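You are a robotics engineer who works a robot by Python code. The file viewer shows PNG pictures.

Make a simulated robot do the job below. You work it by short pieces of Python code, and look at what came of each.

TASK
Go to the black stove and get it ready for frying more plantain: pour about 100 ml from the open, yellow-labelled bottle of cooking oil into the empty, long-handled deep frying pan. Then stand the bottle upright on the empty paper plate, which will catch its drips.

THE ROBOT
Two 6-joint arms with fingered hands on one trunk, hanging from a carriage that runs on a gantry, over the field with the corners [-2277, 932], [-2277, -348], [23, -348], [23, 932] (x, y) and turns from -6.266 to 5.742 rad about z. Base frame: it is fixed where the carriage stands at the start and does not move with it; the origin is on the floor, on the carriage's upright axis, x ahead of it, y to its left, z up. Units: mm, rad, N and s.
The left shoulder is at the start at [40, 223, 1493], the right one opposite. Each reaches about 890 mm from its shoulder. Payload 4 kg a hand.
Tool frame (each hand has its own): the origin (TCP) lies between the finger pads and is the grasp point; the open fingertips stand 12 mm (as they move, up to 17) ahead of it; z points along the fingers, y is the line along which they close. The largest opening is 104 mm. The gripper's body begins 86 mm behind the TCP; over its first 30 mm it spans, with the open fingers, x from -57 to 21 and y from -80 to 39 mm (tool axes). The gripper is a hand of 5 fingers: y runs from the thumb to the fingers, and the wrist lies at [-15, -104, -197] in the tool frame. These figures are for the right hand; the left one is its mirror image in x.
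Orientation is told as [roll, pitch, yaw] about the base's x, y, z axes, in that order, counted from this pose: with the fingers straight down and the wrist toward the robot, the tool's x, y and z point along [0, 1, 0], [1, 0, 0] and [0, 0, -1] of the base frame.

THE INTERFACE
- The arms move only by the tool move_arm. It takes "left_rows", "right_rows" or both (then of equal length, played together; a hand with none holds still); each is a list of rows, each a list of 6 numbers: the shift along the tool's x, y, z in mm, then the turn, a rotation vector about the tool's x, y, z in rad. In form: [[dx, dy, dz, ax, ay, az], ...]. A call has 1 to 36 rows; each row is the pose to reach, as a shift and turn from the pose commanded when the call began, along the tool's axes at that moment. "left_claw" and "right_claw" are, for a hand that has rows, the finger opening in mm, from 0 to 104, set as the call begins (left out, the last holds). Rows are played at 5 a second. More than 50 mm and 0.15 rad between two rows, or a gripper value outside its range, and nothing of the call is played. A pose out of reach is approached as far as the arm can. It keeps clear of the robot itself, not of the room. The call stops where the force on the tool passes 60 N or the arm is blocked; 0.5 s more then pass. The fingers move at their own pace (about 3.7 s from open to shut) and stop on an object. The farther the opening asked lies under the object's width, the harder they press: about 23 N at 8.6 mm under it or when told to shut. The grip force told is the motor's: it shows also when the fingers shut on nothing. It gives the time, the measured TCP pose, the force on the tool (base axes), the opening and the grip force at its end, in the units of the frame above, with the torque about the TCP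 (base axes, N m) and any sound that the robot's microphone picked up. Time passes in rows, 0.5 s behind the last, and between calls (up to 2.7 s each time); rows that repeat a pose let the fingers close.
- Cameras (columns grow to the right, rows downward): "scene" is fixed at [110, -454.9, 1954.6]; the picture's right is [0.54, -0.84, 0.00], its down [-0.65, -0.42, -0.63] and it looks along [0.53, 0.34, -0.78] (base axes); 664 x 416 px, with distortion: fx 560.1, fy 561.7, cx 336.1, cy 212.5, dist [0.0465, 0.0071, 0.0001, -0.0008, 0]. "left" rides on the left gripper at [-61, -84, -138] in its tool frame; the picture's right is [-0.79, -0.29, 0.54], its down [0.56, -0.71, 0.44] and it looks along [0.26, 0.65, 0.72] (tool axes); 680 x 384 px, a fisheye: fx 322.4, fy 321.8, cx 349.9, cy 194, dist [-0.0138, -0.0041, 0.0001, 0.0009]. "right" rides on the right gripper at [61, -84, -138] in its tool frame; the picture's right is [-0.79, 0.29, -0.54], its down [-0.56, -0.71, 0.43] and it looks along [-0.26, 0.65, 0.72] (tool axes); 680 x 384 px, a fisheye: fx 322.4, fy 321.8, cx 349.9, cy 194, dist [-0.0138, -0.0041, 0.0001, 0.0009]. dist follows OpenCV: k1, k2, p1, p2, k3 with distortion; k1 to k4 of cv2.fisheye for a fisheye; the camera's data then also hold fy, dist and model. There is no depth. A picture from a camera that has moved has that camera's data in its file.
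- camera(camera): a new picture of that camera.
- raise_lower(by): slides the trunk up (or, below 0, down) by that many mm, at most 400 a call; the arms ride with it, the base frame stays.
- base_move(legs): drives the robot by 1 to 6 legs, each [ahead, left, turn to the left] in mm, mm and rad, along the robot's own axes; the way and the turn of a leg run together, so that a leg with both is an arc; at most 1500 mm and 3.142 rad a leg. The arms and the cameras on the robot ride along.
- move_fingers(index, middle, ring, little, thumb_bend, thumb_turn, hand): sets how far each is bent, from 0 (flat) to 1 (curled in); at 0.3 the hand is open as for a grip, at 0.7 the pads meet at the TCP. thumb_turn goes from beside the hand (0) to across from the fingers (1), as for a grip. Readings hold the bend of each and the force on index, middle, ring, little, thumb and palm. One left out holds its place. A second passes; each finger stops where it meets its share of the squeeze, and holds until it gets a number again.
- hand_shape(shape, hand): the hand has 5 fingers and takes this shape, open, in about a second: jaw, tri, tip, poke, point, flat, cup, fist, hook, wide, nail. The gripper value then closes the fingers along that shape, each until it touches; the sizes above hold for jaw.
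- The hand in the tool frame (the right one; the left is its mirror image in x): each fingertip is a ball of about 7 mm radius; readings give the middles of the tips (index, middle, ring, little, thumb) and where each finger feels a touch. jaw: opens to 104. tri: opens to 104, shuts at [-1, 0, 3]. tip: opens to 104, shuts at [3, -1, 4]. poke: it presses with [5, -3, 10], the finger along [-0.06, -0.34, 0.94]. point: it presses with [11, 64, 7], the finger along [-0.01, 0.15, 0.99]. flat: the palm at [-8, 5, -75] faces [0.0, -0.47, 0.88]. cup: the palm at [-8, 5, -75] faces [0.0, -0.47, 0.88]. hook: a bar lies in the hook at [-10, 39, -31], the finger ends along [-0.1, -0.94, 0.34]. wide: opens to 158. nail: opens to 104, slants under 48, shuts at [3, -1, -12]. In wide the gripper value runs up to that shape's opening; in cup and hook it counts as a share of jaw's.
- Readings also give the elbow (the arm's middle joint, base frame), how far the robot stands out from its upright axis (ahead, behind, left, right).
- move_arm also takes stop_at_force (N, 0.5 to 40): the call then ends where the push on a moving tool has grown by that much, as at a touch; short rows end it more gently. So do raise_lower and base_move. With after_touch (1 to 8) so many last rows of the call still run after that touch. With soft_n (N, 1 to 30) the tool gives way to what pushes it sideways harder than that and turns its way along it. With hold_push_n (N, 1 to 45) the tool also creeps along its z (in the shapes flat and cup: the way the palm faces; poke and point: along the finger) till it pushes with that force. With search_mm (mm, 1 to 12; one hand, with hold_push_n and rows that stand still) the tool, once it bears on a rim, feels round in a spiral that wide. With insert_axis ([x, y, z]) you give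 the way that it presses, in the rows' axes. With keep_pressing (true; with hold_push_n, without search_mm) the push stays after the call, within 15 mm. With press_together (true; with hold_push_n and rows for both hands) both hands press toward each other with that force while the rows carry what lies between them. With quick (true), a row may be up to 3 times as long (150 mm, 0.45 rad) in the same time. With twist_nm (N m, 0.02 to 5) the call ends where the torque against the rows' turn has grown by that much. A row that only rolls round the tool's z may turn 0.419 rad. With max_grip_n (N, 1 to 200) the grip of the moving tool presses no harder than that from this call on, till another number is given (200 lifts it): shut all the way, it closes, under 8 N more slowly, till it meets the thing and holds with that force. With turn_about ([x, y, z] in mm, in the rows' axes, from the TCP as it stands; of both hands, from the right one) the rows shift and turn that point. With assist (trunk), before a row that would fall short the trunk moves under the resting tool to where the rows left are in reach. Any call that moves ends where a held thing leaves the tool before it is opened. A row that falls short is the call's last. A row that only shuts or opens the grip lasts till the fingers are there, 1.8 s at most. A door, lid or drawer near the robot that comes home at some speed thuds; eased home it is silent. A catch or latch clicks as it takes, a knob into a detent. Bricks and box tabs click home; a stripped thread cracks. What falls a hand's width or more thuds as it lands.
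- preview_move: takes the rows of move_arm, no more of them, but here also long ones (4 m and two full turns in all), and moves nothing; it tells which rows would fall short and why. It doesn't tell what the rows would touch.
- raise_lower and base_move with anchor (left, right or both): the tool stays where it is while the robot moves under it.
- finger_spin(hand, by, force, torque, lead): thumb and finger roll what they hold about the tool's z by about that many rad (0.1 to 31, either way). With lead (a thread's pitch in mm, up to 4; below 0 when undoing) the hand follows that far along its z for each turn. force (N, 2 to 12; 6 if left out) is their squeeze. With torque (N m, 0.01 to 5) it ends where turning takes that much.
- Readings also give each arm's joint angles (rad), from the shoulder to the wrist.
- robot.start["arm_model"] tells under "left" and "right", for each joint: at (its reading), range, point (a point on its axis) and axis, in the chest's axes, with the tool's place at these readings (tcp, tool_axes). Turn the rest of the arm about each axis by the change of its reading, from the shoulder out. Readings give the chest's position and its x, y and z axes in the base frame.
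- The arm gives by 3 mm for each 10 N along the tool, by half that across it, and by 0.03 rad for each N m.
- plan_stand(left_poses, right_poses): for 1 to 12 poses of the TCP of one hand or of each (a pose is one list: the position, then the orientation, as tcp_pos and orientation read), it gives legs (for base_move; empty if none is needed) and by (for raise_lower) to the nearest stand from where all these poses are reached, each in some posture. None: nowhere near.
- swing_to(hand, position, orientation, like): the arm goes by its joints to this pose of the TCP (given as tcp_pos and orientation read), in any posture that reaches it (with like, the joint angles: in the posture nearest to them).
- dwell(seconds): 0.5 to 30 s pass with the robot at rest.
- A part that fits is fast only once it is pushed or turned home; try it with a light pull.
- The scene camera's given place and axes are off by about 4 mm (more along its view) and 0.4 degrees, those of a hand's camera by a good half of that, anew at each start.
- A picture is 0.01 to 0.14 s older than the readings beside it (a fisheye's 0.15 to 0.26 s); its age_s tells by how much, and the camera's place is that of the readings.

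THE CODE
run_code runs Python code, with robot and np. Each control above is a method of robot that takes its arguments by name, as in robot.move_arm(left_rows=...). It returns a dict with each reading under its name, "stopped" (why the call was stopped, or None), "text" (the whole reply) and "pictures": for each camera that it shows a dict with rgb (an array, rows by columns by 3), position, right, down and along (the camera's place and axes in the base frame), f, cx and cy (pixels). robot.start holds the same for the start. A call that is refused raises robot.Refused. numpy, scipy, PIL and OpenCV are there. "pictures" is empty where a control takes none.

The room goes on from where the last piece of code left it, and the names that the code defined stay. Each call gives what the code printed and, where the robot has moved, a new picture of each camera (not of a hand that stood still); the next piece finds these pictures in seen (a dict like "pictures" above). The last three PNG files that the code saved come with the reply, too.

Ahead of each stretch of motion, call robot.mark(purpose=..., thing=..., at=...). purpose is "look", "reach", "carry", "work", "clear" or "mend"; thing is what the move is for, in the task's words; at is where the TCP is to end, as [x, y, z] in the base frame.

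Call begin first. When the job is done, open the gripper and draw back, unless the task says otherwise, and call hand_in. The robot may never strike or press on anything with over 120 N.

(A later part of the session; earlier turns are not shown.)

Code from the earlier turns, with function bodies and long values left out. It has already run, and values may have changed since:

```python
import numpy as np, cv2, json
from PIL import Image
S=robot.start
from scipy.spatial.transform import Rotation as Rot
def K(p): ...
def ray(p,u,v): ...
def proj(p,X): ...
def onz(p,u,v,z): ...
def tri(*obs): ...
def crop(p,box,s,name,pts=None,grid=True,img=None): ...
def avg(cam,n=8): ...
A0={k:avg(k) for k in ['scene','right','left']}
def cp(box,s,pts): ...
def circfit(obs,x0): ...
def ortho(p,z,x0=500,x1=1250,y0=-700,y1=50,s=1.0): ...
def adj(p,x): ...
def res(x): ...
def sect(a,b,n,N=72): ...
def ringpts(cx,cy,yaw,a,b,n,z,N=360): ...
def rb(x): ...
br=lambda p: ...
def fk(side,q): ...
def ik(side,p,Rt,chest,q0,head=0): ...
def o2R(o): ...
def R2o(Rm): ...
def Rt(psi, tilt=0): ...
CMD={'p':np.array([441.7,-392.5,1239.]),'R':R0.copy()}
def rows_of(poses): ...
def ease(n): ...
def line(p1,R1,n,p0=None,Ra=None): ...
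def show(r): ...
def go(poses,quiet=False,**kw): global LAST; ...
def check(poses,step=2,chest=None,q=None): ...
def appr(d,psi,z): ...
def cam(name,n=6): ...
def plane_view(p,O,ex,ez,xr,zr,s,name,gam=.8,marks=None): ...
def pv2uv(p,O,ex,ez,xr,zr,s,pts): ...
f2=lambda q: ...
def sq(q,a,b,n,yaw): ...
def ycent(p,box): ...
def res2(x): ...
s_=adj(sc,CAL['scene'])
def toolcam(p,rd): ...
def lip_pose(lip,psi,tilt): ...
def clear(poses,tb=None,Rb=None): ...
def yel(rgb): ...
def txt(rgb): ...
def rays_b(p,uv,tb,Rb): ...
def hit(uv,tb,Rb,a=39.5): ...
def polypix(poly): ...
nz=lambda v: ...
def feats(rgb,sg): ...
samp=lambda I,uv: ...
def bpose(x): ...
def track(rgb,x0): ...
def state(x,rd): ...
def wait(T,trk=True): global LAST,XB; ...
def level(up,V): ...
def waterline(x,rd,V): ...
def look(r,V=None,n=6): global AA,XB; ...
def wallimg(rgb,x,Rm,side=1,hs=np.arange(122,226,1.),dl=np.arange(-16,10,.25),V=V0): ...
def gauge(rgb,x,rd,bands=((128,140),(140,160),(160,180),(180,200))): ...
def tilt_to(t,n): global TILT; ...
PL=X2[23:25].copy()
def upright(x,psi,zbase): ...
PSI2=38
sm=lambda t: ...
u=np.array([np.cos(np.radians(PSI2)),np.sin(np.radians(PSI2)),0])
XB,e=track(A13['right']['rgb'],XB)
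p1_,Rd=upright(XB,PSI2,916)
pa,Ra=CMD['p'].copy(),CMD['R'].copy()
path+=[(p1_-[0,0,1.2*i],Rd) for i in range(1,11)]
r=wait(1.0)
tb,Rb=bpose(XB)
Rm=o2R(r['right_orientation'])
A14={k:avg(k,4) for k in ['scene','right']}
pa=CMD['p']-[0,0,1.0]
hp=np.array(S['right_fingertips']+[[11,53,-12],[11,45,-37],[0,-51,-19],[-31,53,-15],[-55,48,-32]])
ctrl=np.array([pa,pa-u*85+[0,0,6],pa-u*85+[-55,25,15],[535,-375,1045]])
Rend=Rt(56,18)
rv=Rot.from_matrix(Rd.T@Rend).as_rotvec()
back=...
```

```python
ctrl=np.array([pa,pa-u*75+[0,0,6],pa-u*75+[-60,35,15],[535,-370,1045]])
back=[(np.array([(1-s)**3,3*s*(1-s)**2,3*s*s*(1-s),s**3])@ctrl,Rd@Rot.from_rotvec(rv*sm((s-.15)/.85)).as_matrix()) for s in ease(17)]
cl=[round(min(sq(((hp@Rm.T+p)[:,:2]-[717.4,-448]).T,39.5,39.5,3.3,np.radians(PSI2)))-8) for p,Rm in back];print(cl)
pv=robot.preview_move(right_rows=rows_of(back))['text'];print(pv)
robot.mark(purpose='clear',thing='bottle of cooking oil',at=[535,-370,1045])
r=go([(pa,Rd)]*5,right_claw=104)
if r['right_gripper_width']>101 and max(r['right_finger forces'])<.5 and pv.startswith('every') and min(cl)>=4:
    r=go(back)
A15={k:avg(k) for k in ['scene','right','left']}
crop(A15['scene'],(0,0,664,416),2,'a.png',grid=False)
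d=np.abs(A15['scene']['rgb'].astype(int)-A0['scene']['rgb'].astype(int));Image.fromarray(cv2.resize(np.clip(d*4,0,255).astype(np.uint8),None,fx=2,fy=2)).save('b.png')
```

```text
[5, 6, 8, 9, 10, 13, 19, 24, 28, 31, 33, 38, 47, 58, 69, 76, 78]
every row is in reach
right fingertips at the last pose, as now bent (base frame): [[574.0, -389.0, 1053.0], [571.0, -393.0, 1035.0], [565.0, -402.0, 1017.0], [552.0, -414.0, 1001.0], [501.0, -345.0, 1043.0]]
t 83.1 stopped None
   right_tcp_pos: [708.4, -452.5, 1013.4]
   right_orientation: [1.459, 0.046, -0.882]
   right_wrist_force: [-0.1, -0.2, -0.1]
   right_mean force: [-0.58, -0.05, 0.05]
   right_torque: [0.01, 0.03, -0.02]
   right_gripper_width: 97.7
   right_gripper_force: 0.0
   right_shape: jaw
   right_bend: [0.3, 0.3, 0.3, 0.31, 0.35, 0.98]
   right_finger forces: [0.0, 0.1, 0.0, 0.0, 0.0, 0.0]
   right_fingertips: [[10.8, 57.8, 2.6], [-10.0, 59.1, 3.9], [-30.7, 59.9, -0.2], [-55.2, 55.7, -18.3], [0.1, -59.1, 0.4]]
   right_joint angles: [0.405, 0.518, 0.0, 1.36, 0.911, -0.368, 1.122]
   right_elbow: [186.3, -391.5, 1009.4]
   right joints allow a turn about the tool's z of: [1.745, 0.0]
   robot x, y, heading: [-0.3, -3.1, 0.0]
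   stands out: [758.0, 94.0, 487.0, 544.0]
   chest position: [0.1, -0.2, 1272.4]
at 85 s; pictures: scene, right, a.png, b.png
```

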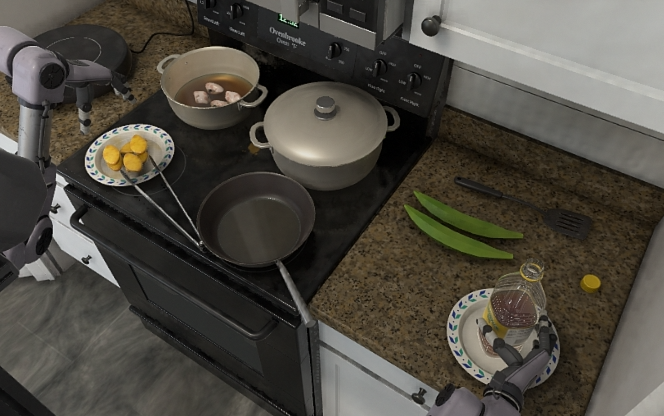

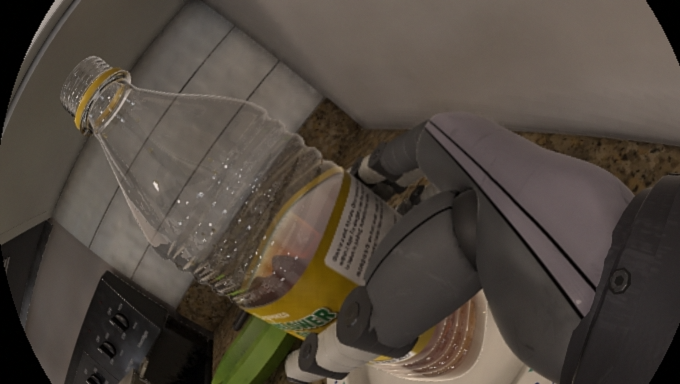

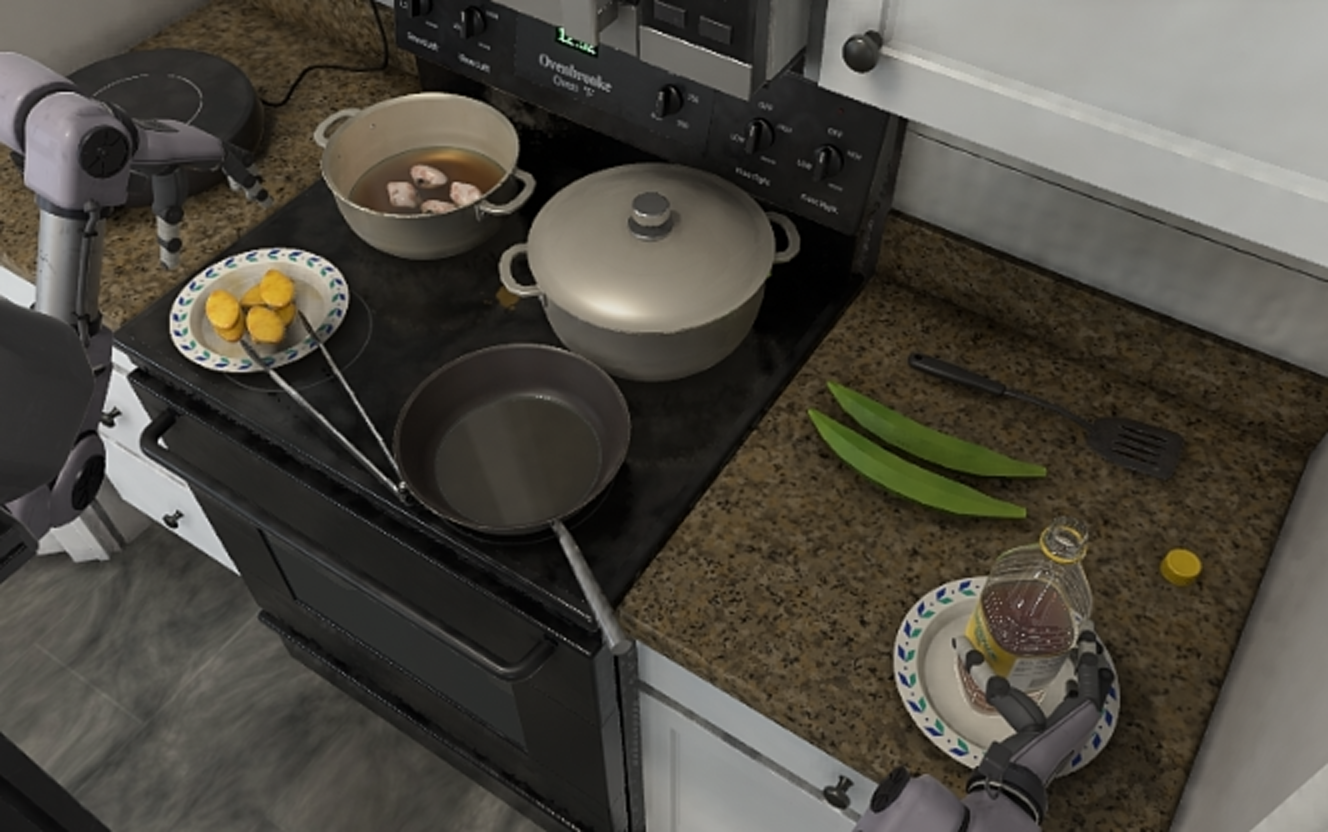

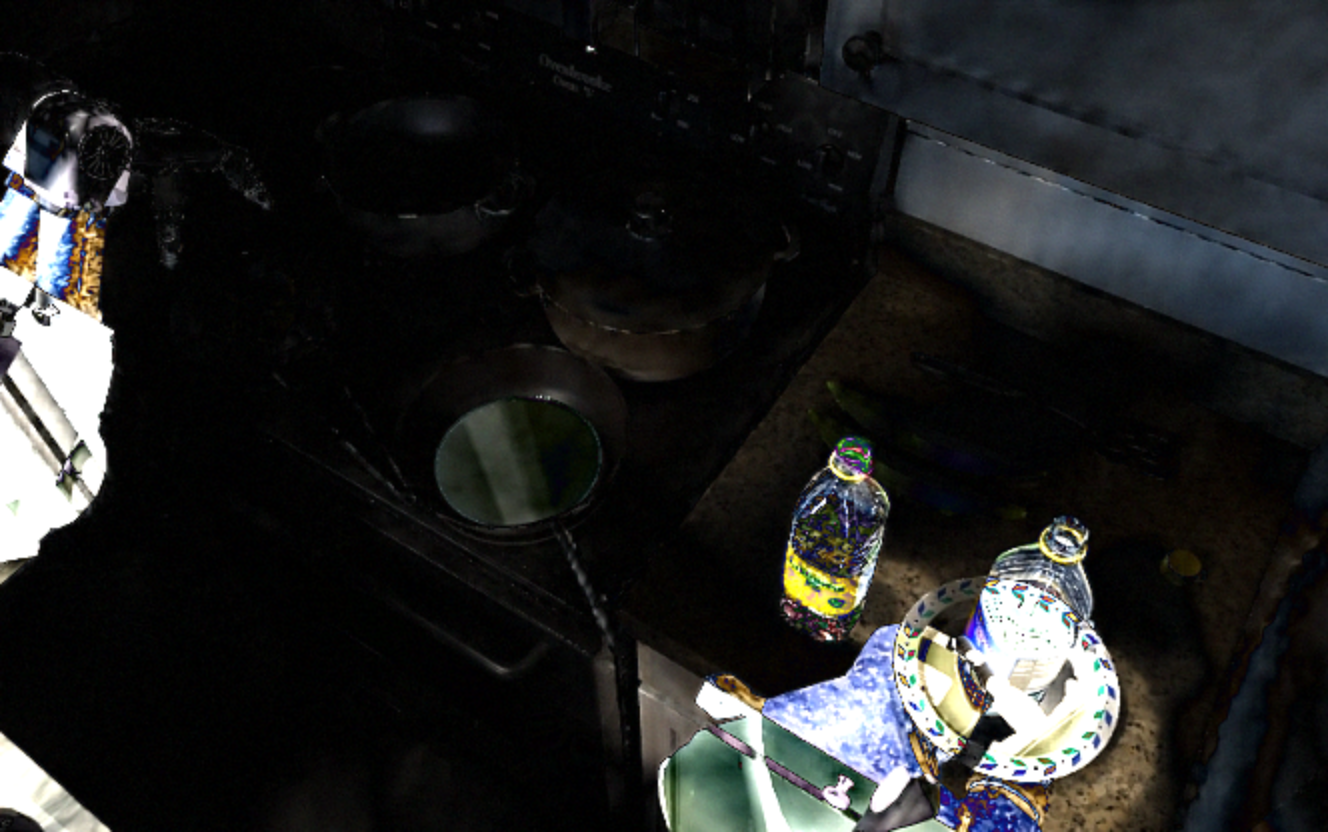

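```python
r=go(back)
A16={k:avg(k) for k in ['scene','right','left']}
crop(A16['scene'],(180,150,664,416),3,'a.png',grid=False)
crop(A16['right'],(0,0,680,384),2,'b.png',grid=False)
d=np.abs(A16['scene']['rgb'].astype(int)-A0['scene']['rgb'].astype(int));Image.fromarray(cv2.resize(np.clip(d*4,0,255).astype(np.uint8),None,fx=2,fy=2)).save('c.png')
print('ring over',onz(s_,*ycent(A16['scene'],(515,255,552,286)),910+254.5),'before retreat',onz(s_,*ycent(A15['scene'],(515,255,552,286)),910+254.5),'plate',PL)
```

```text
t 90.2 stopped None
   right_tcp_pos: [534.2, -369.8, 1045.5]
   right_orientation: [1.258, 0.0, -0.591]
   right_wrist_force: [0.0, 0.4, 0.2]
   right_torque: [-0.02, -0.01, 0.01]
   right_gripper_width: 97.7
   right_gripper_force: 0.1
   right_shape: jaw
   right_bend: [0.3, 0.3, 0.3, 0.31, 0.35, 0.98]
   right_finger forces: [0.1, 0.0, 0.0, 0.0, 0.0, 0.0]
   right_fingertips: [[10.8, 57.8, 2.6], [-10.0, 59.1, 3.9], [-30.6, 59.3, 0.5], [-54.8, 55.2, -19.1], [0.1, -59.1, 0.4]]
   right_joint angles: [-0.25, 0.998, 0.0, 2.047, 0.648, -0.281, 1.691]
   right_elbow: [24.5, -510.2, 1083.7]
   right joints allow a turn about the tool's z of: [2.269, -0.175]
   robot x, y, heading: [-0.3, -3.1, 0.0]
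   stands out: [668.0, 94.0, 487.0, 592.0]
   chest position: [0.2, -0.2, 1272.4]
code15:13: RuntimeWarning: Mean of empty slice.
  x0,y0,x1,y1=box;a=p['rgb'][y0:y1,x0:x1].astype(float);m=(a[...,0]>95)&(a[...,2]<.3*a[...,0]);yy,xx=np.nonzero(m);return xx.mean()+x0,yy.mean()+y0
numpy/_core/_methods.py:144: RuntimeWarning: invalid value encountered in scalar divide
  ret = ret.dtype.type(ret / rcount)
ring over [nan nan nan] before retreat [ 696.451 -454.667 1164.5  ] plate [ 716.586 -448.928]
at 92 s; pictures: scene, right, a.png, b.png, c.png
```

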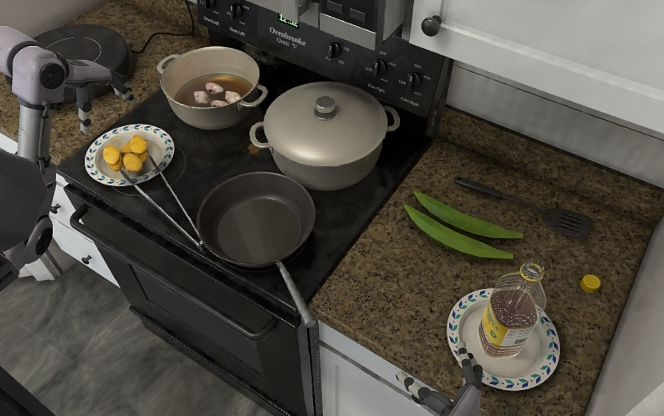

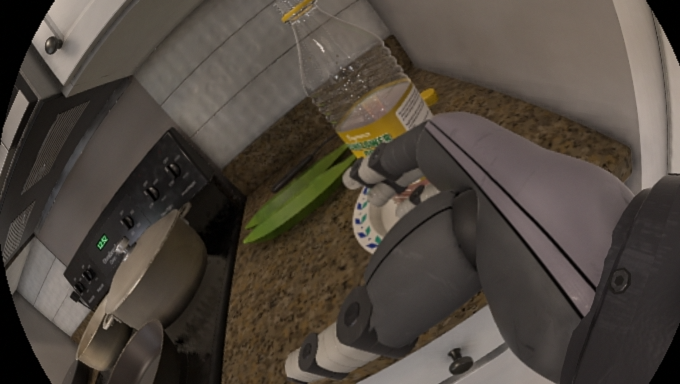

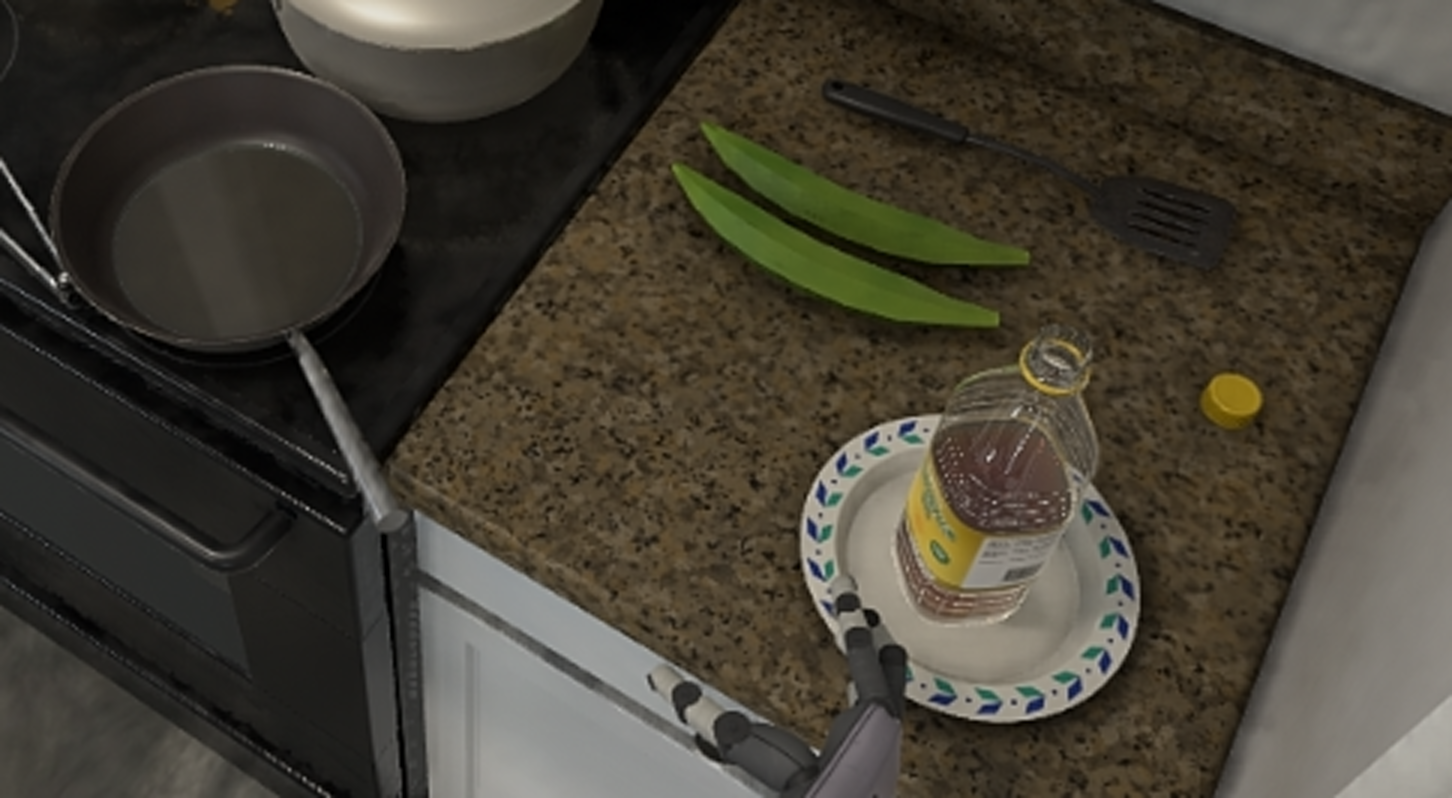

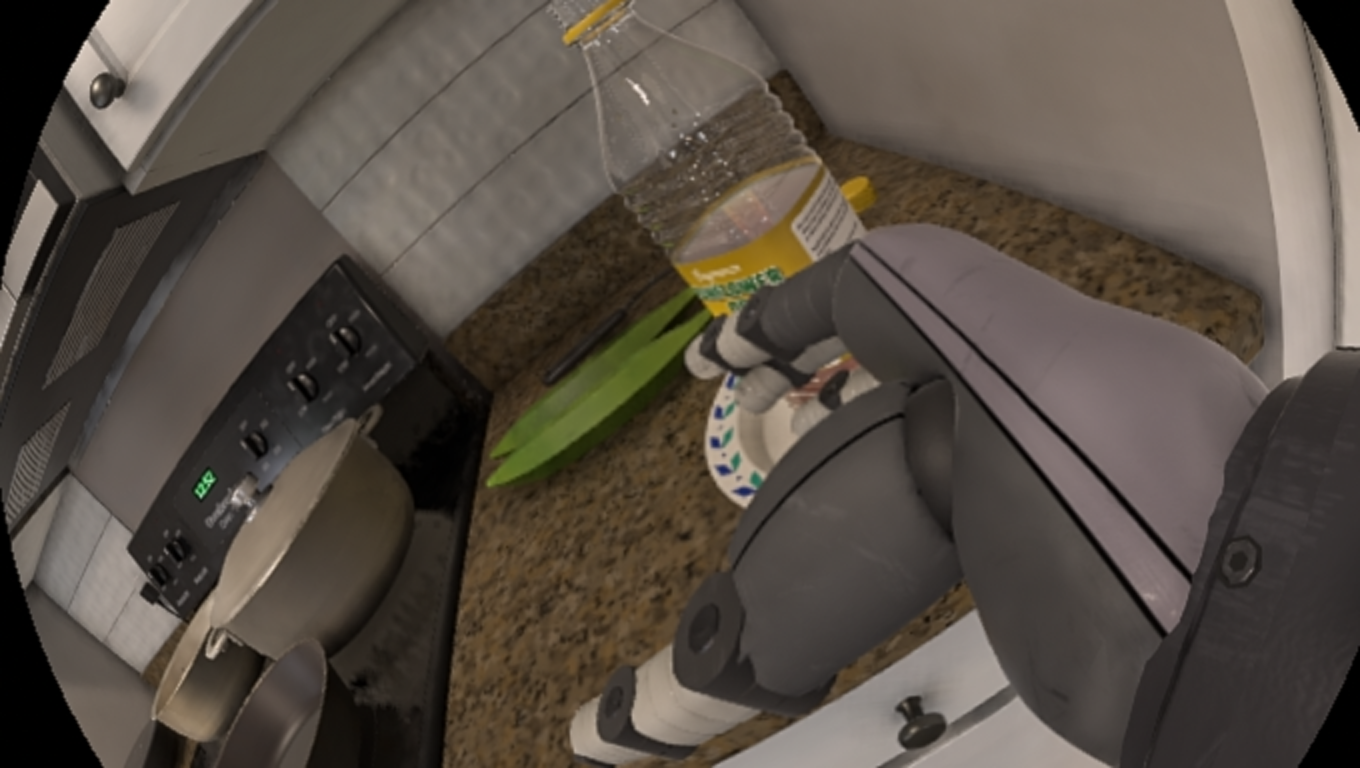

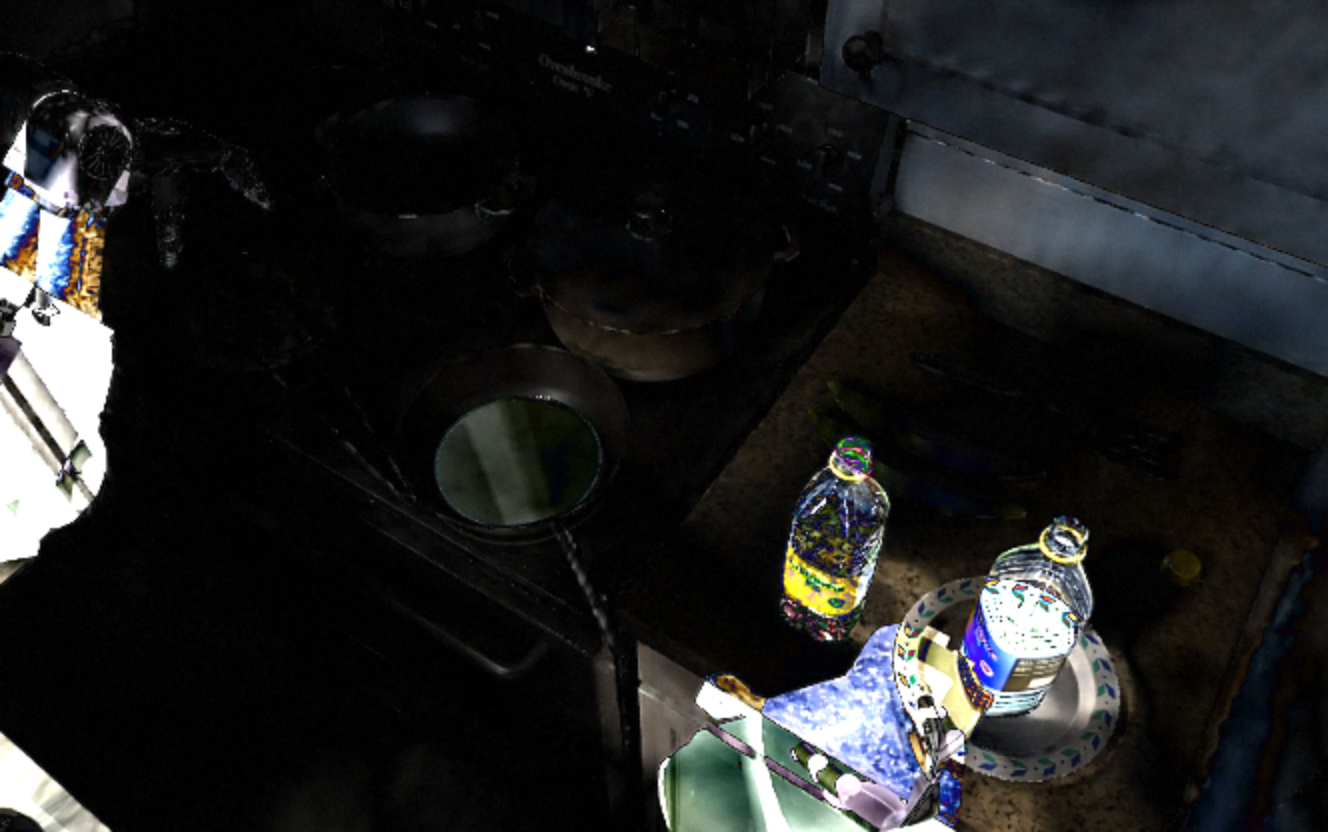

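Request:
hand_in()

```text
Handed in.
```

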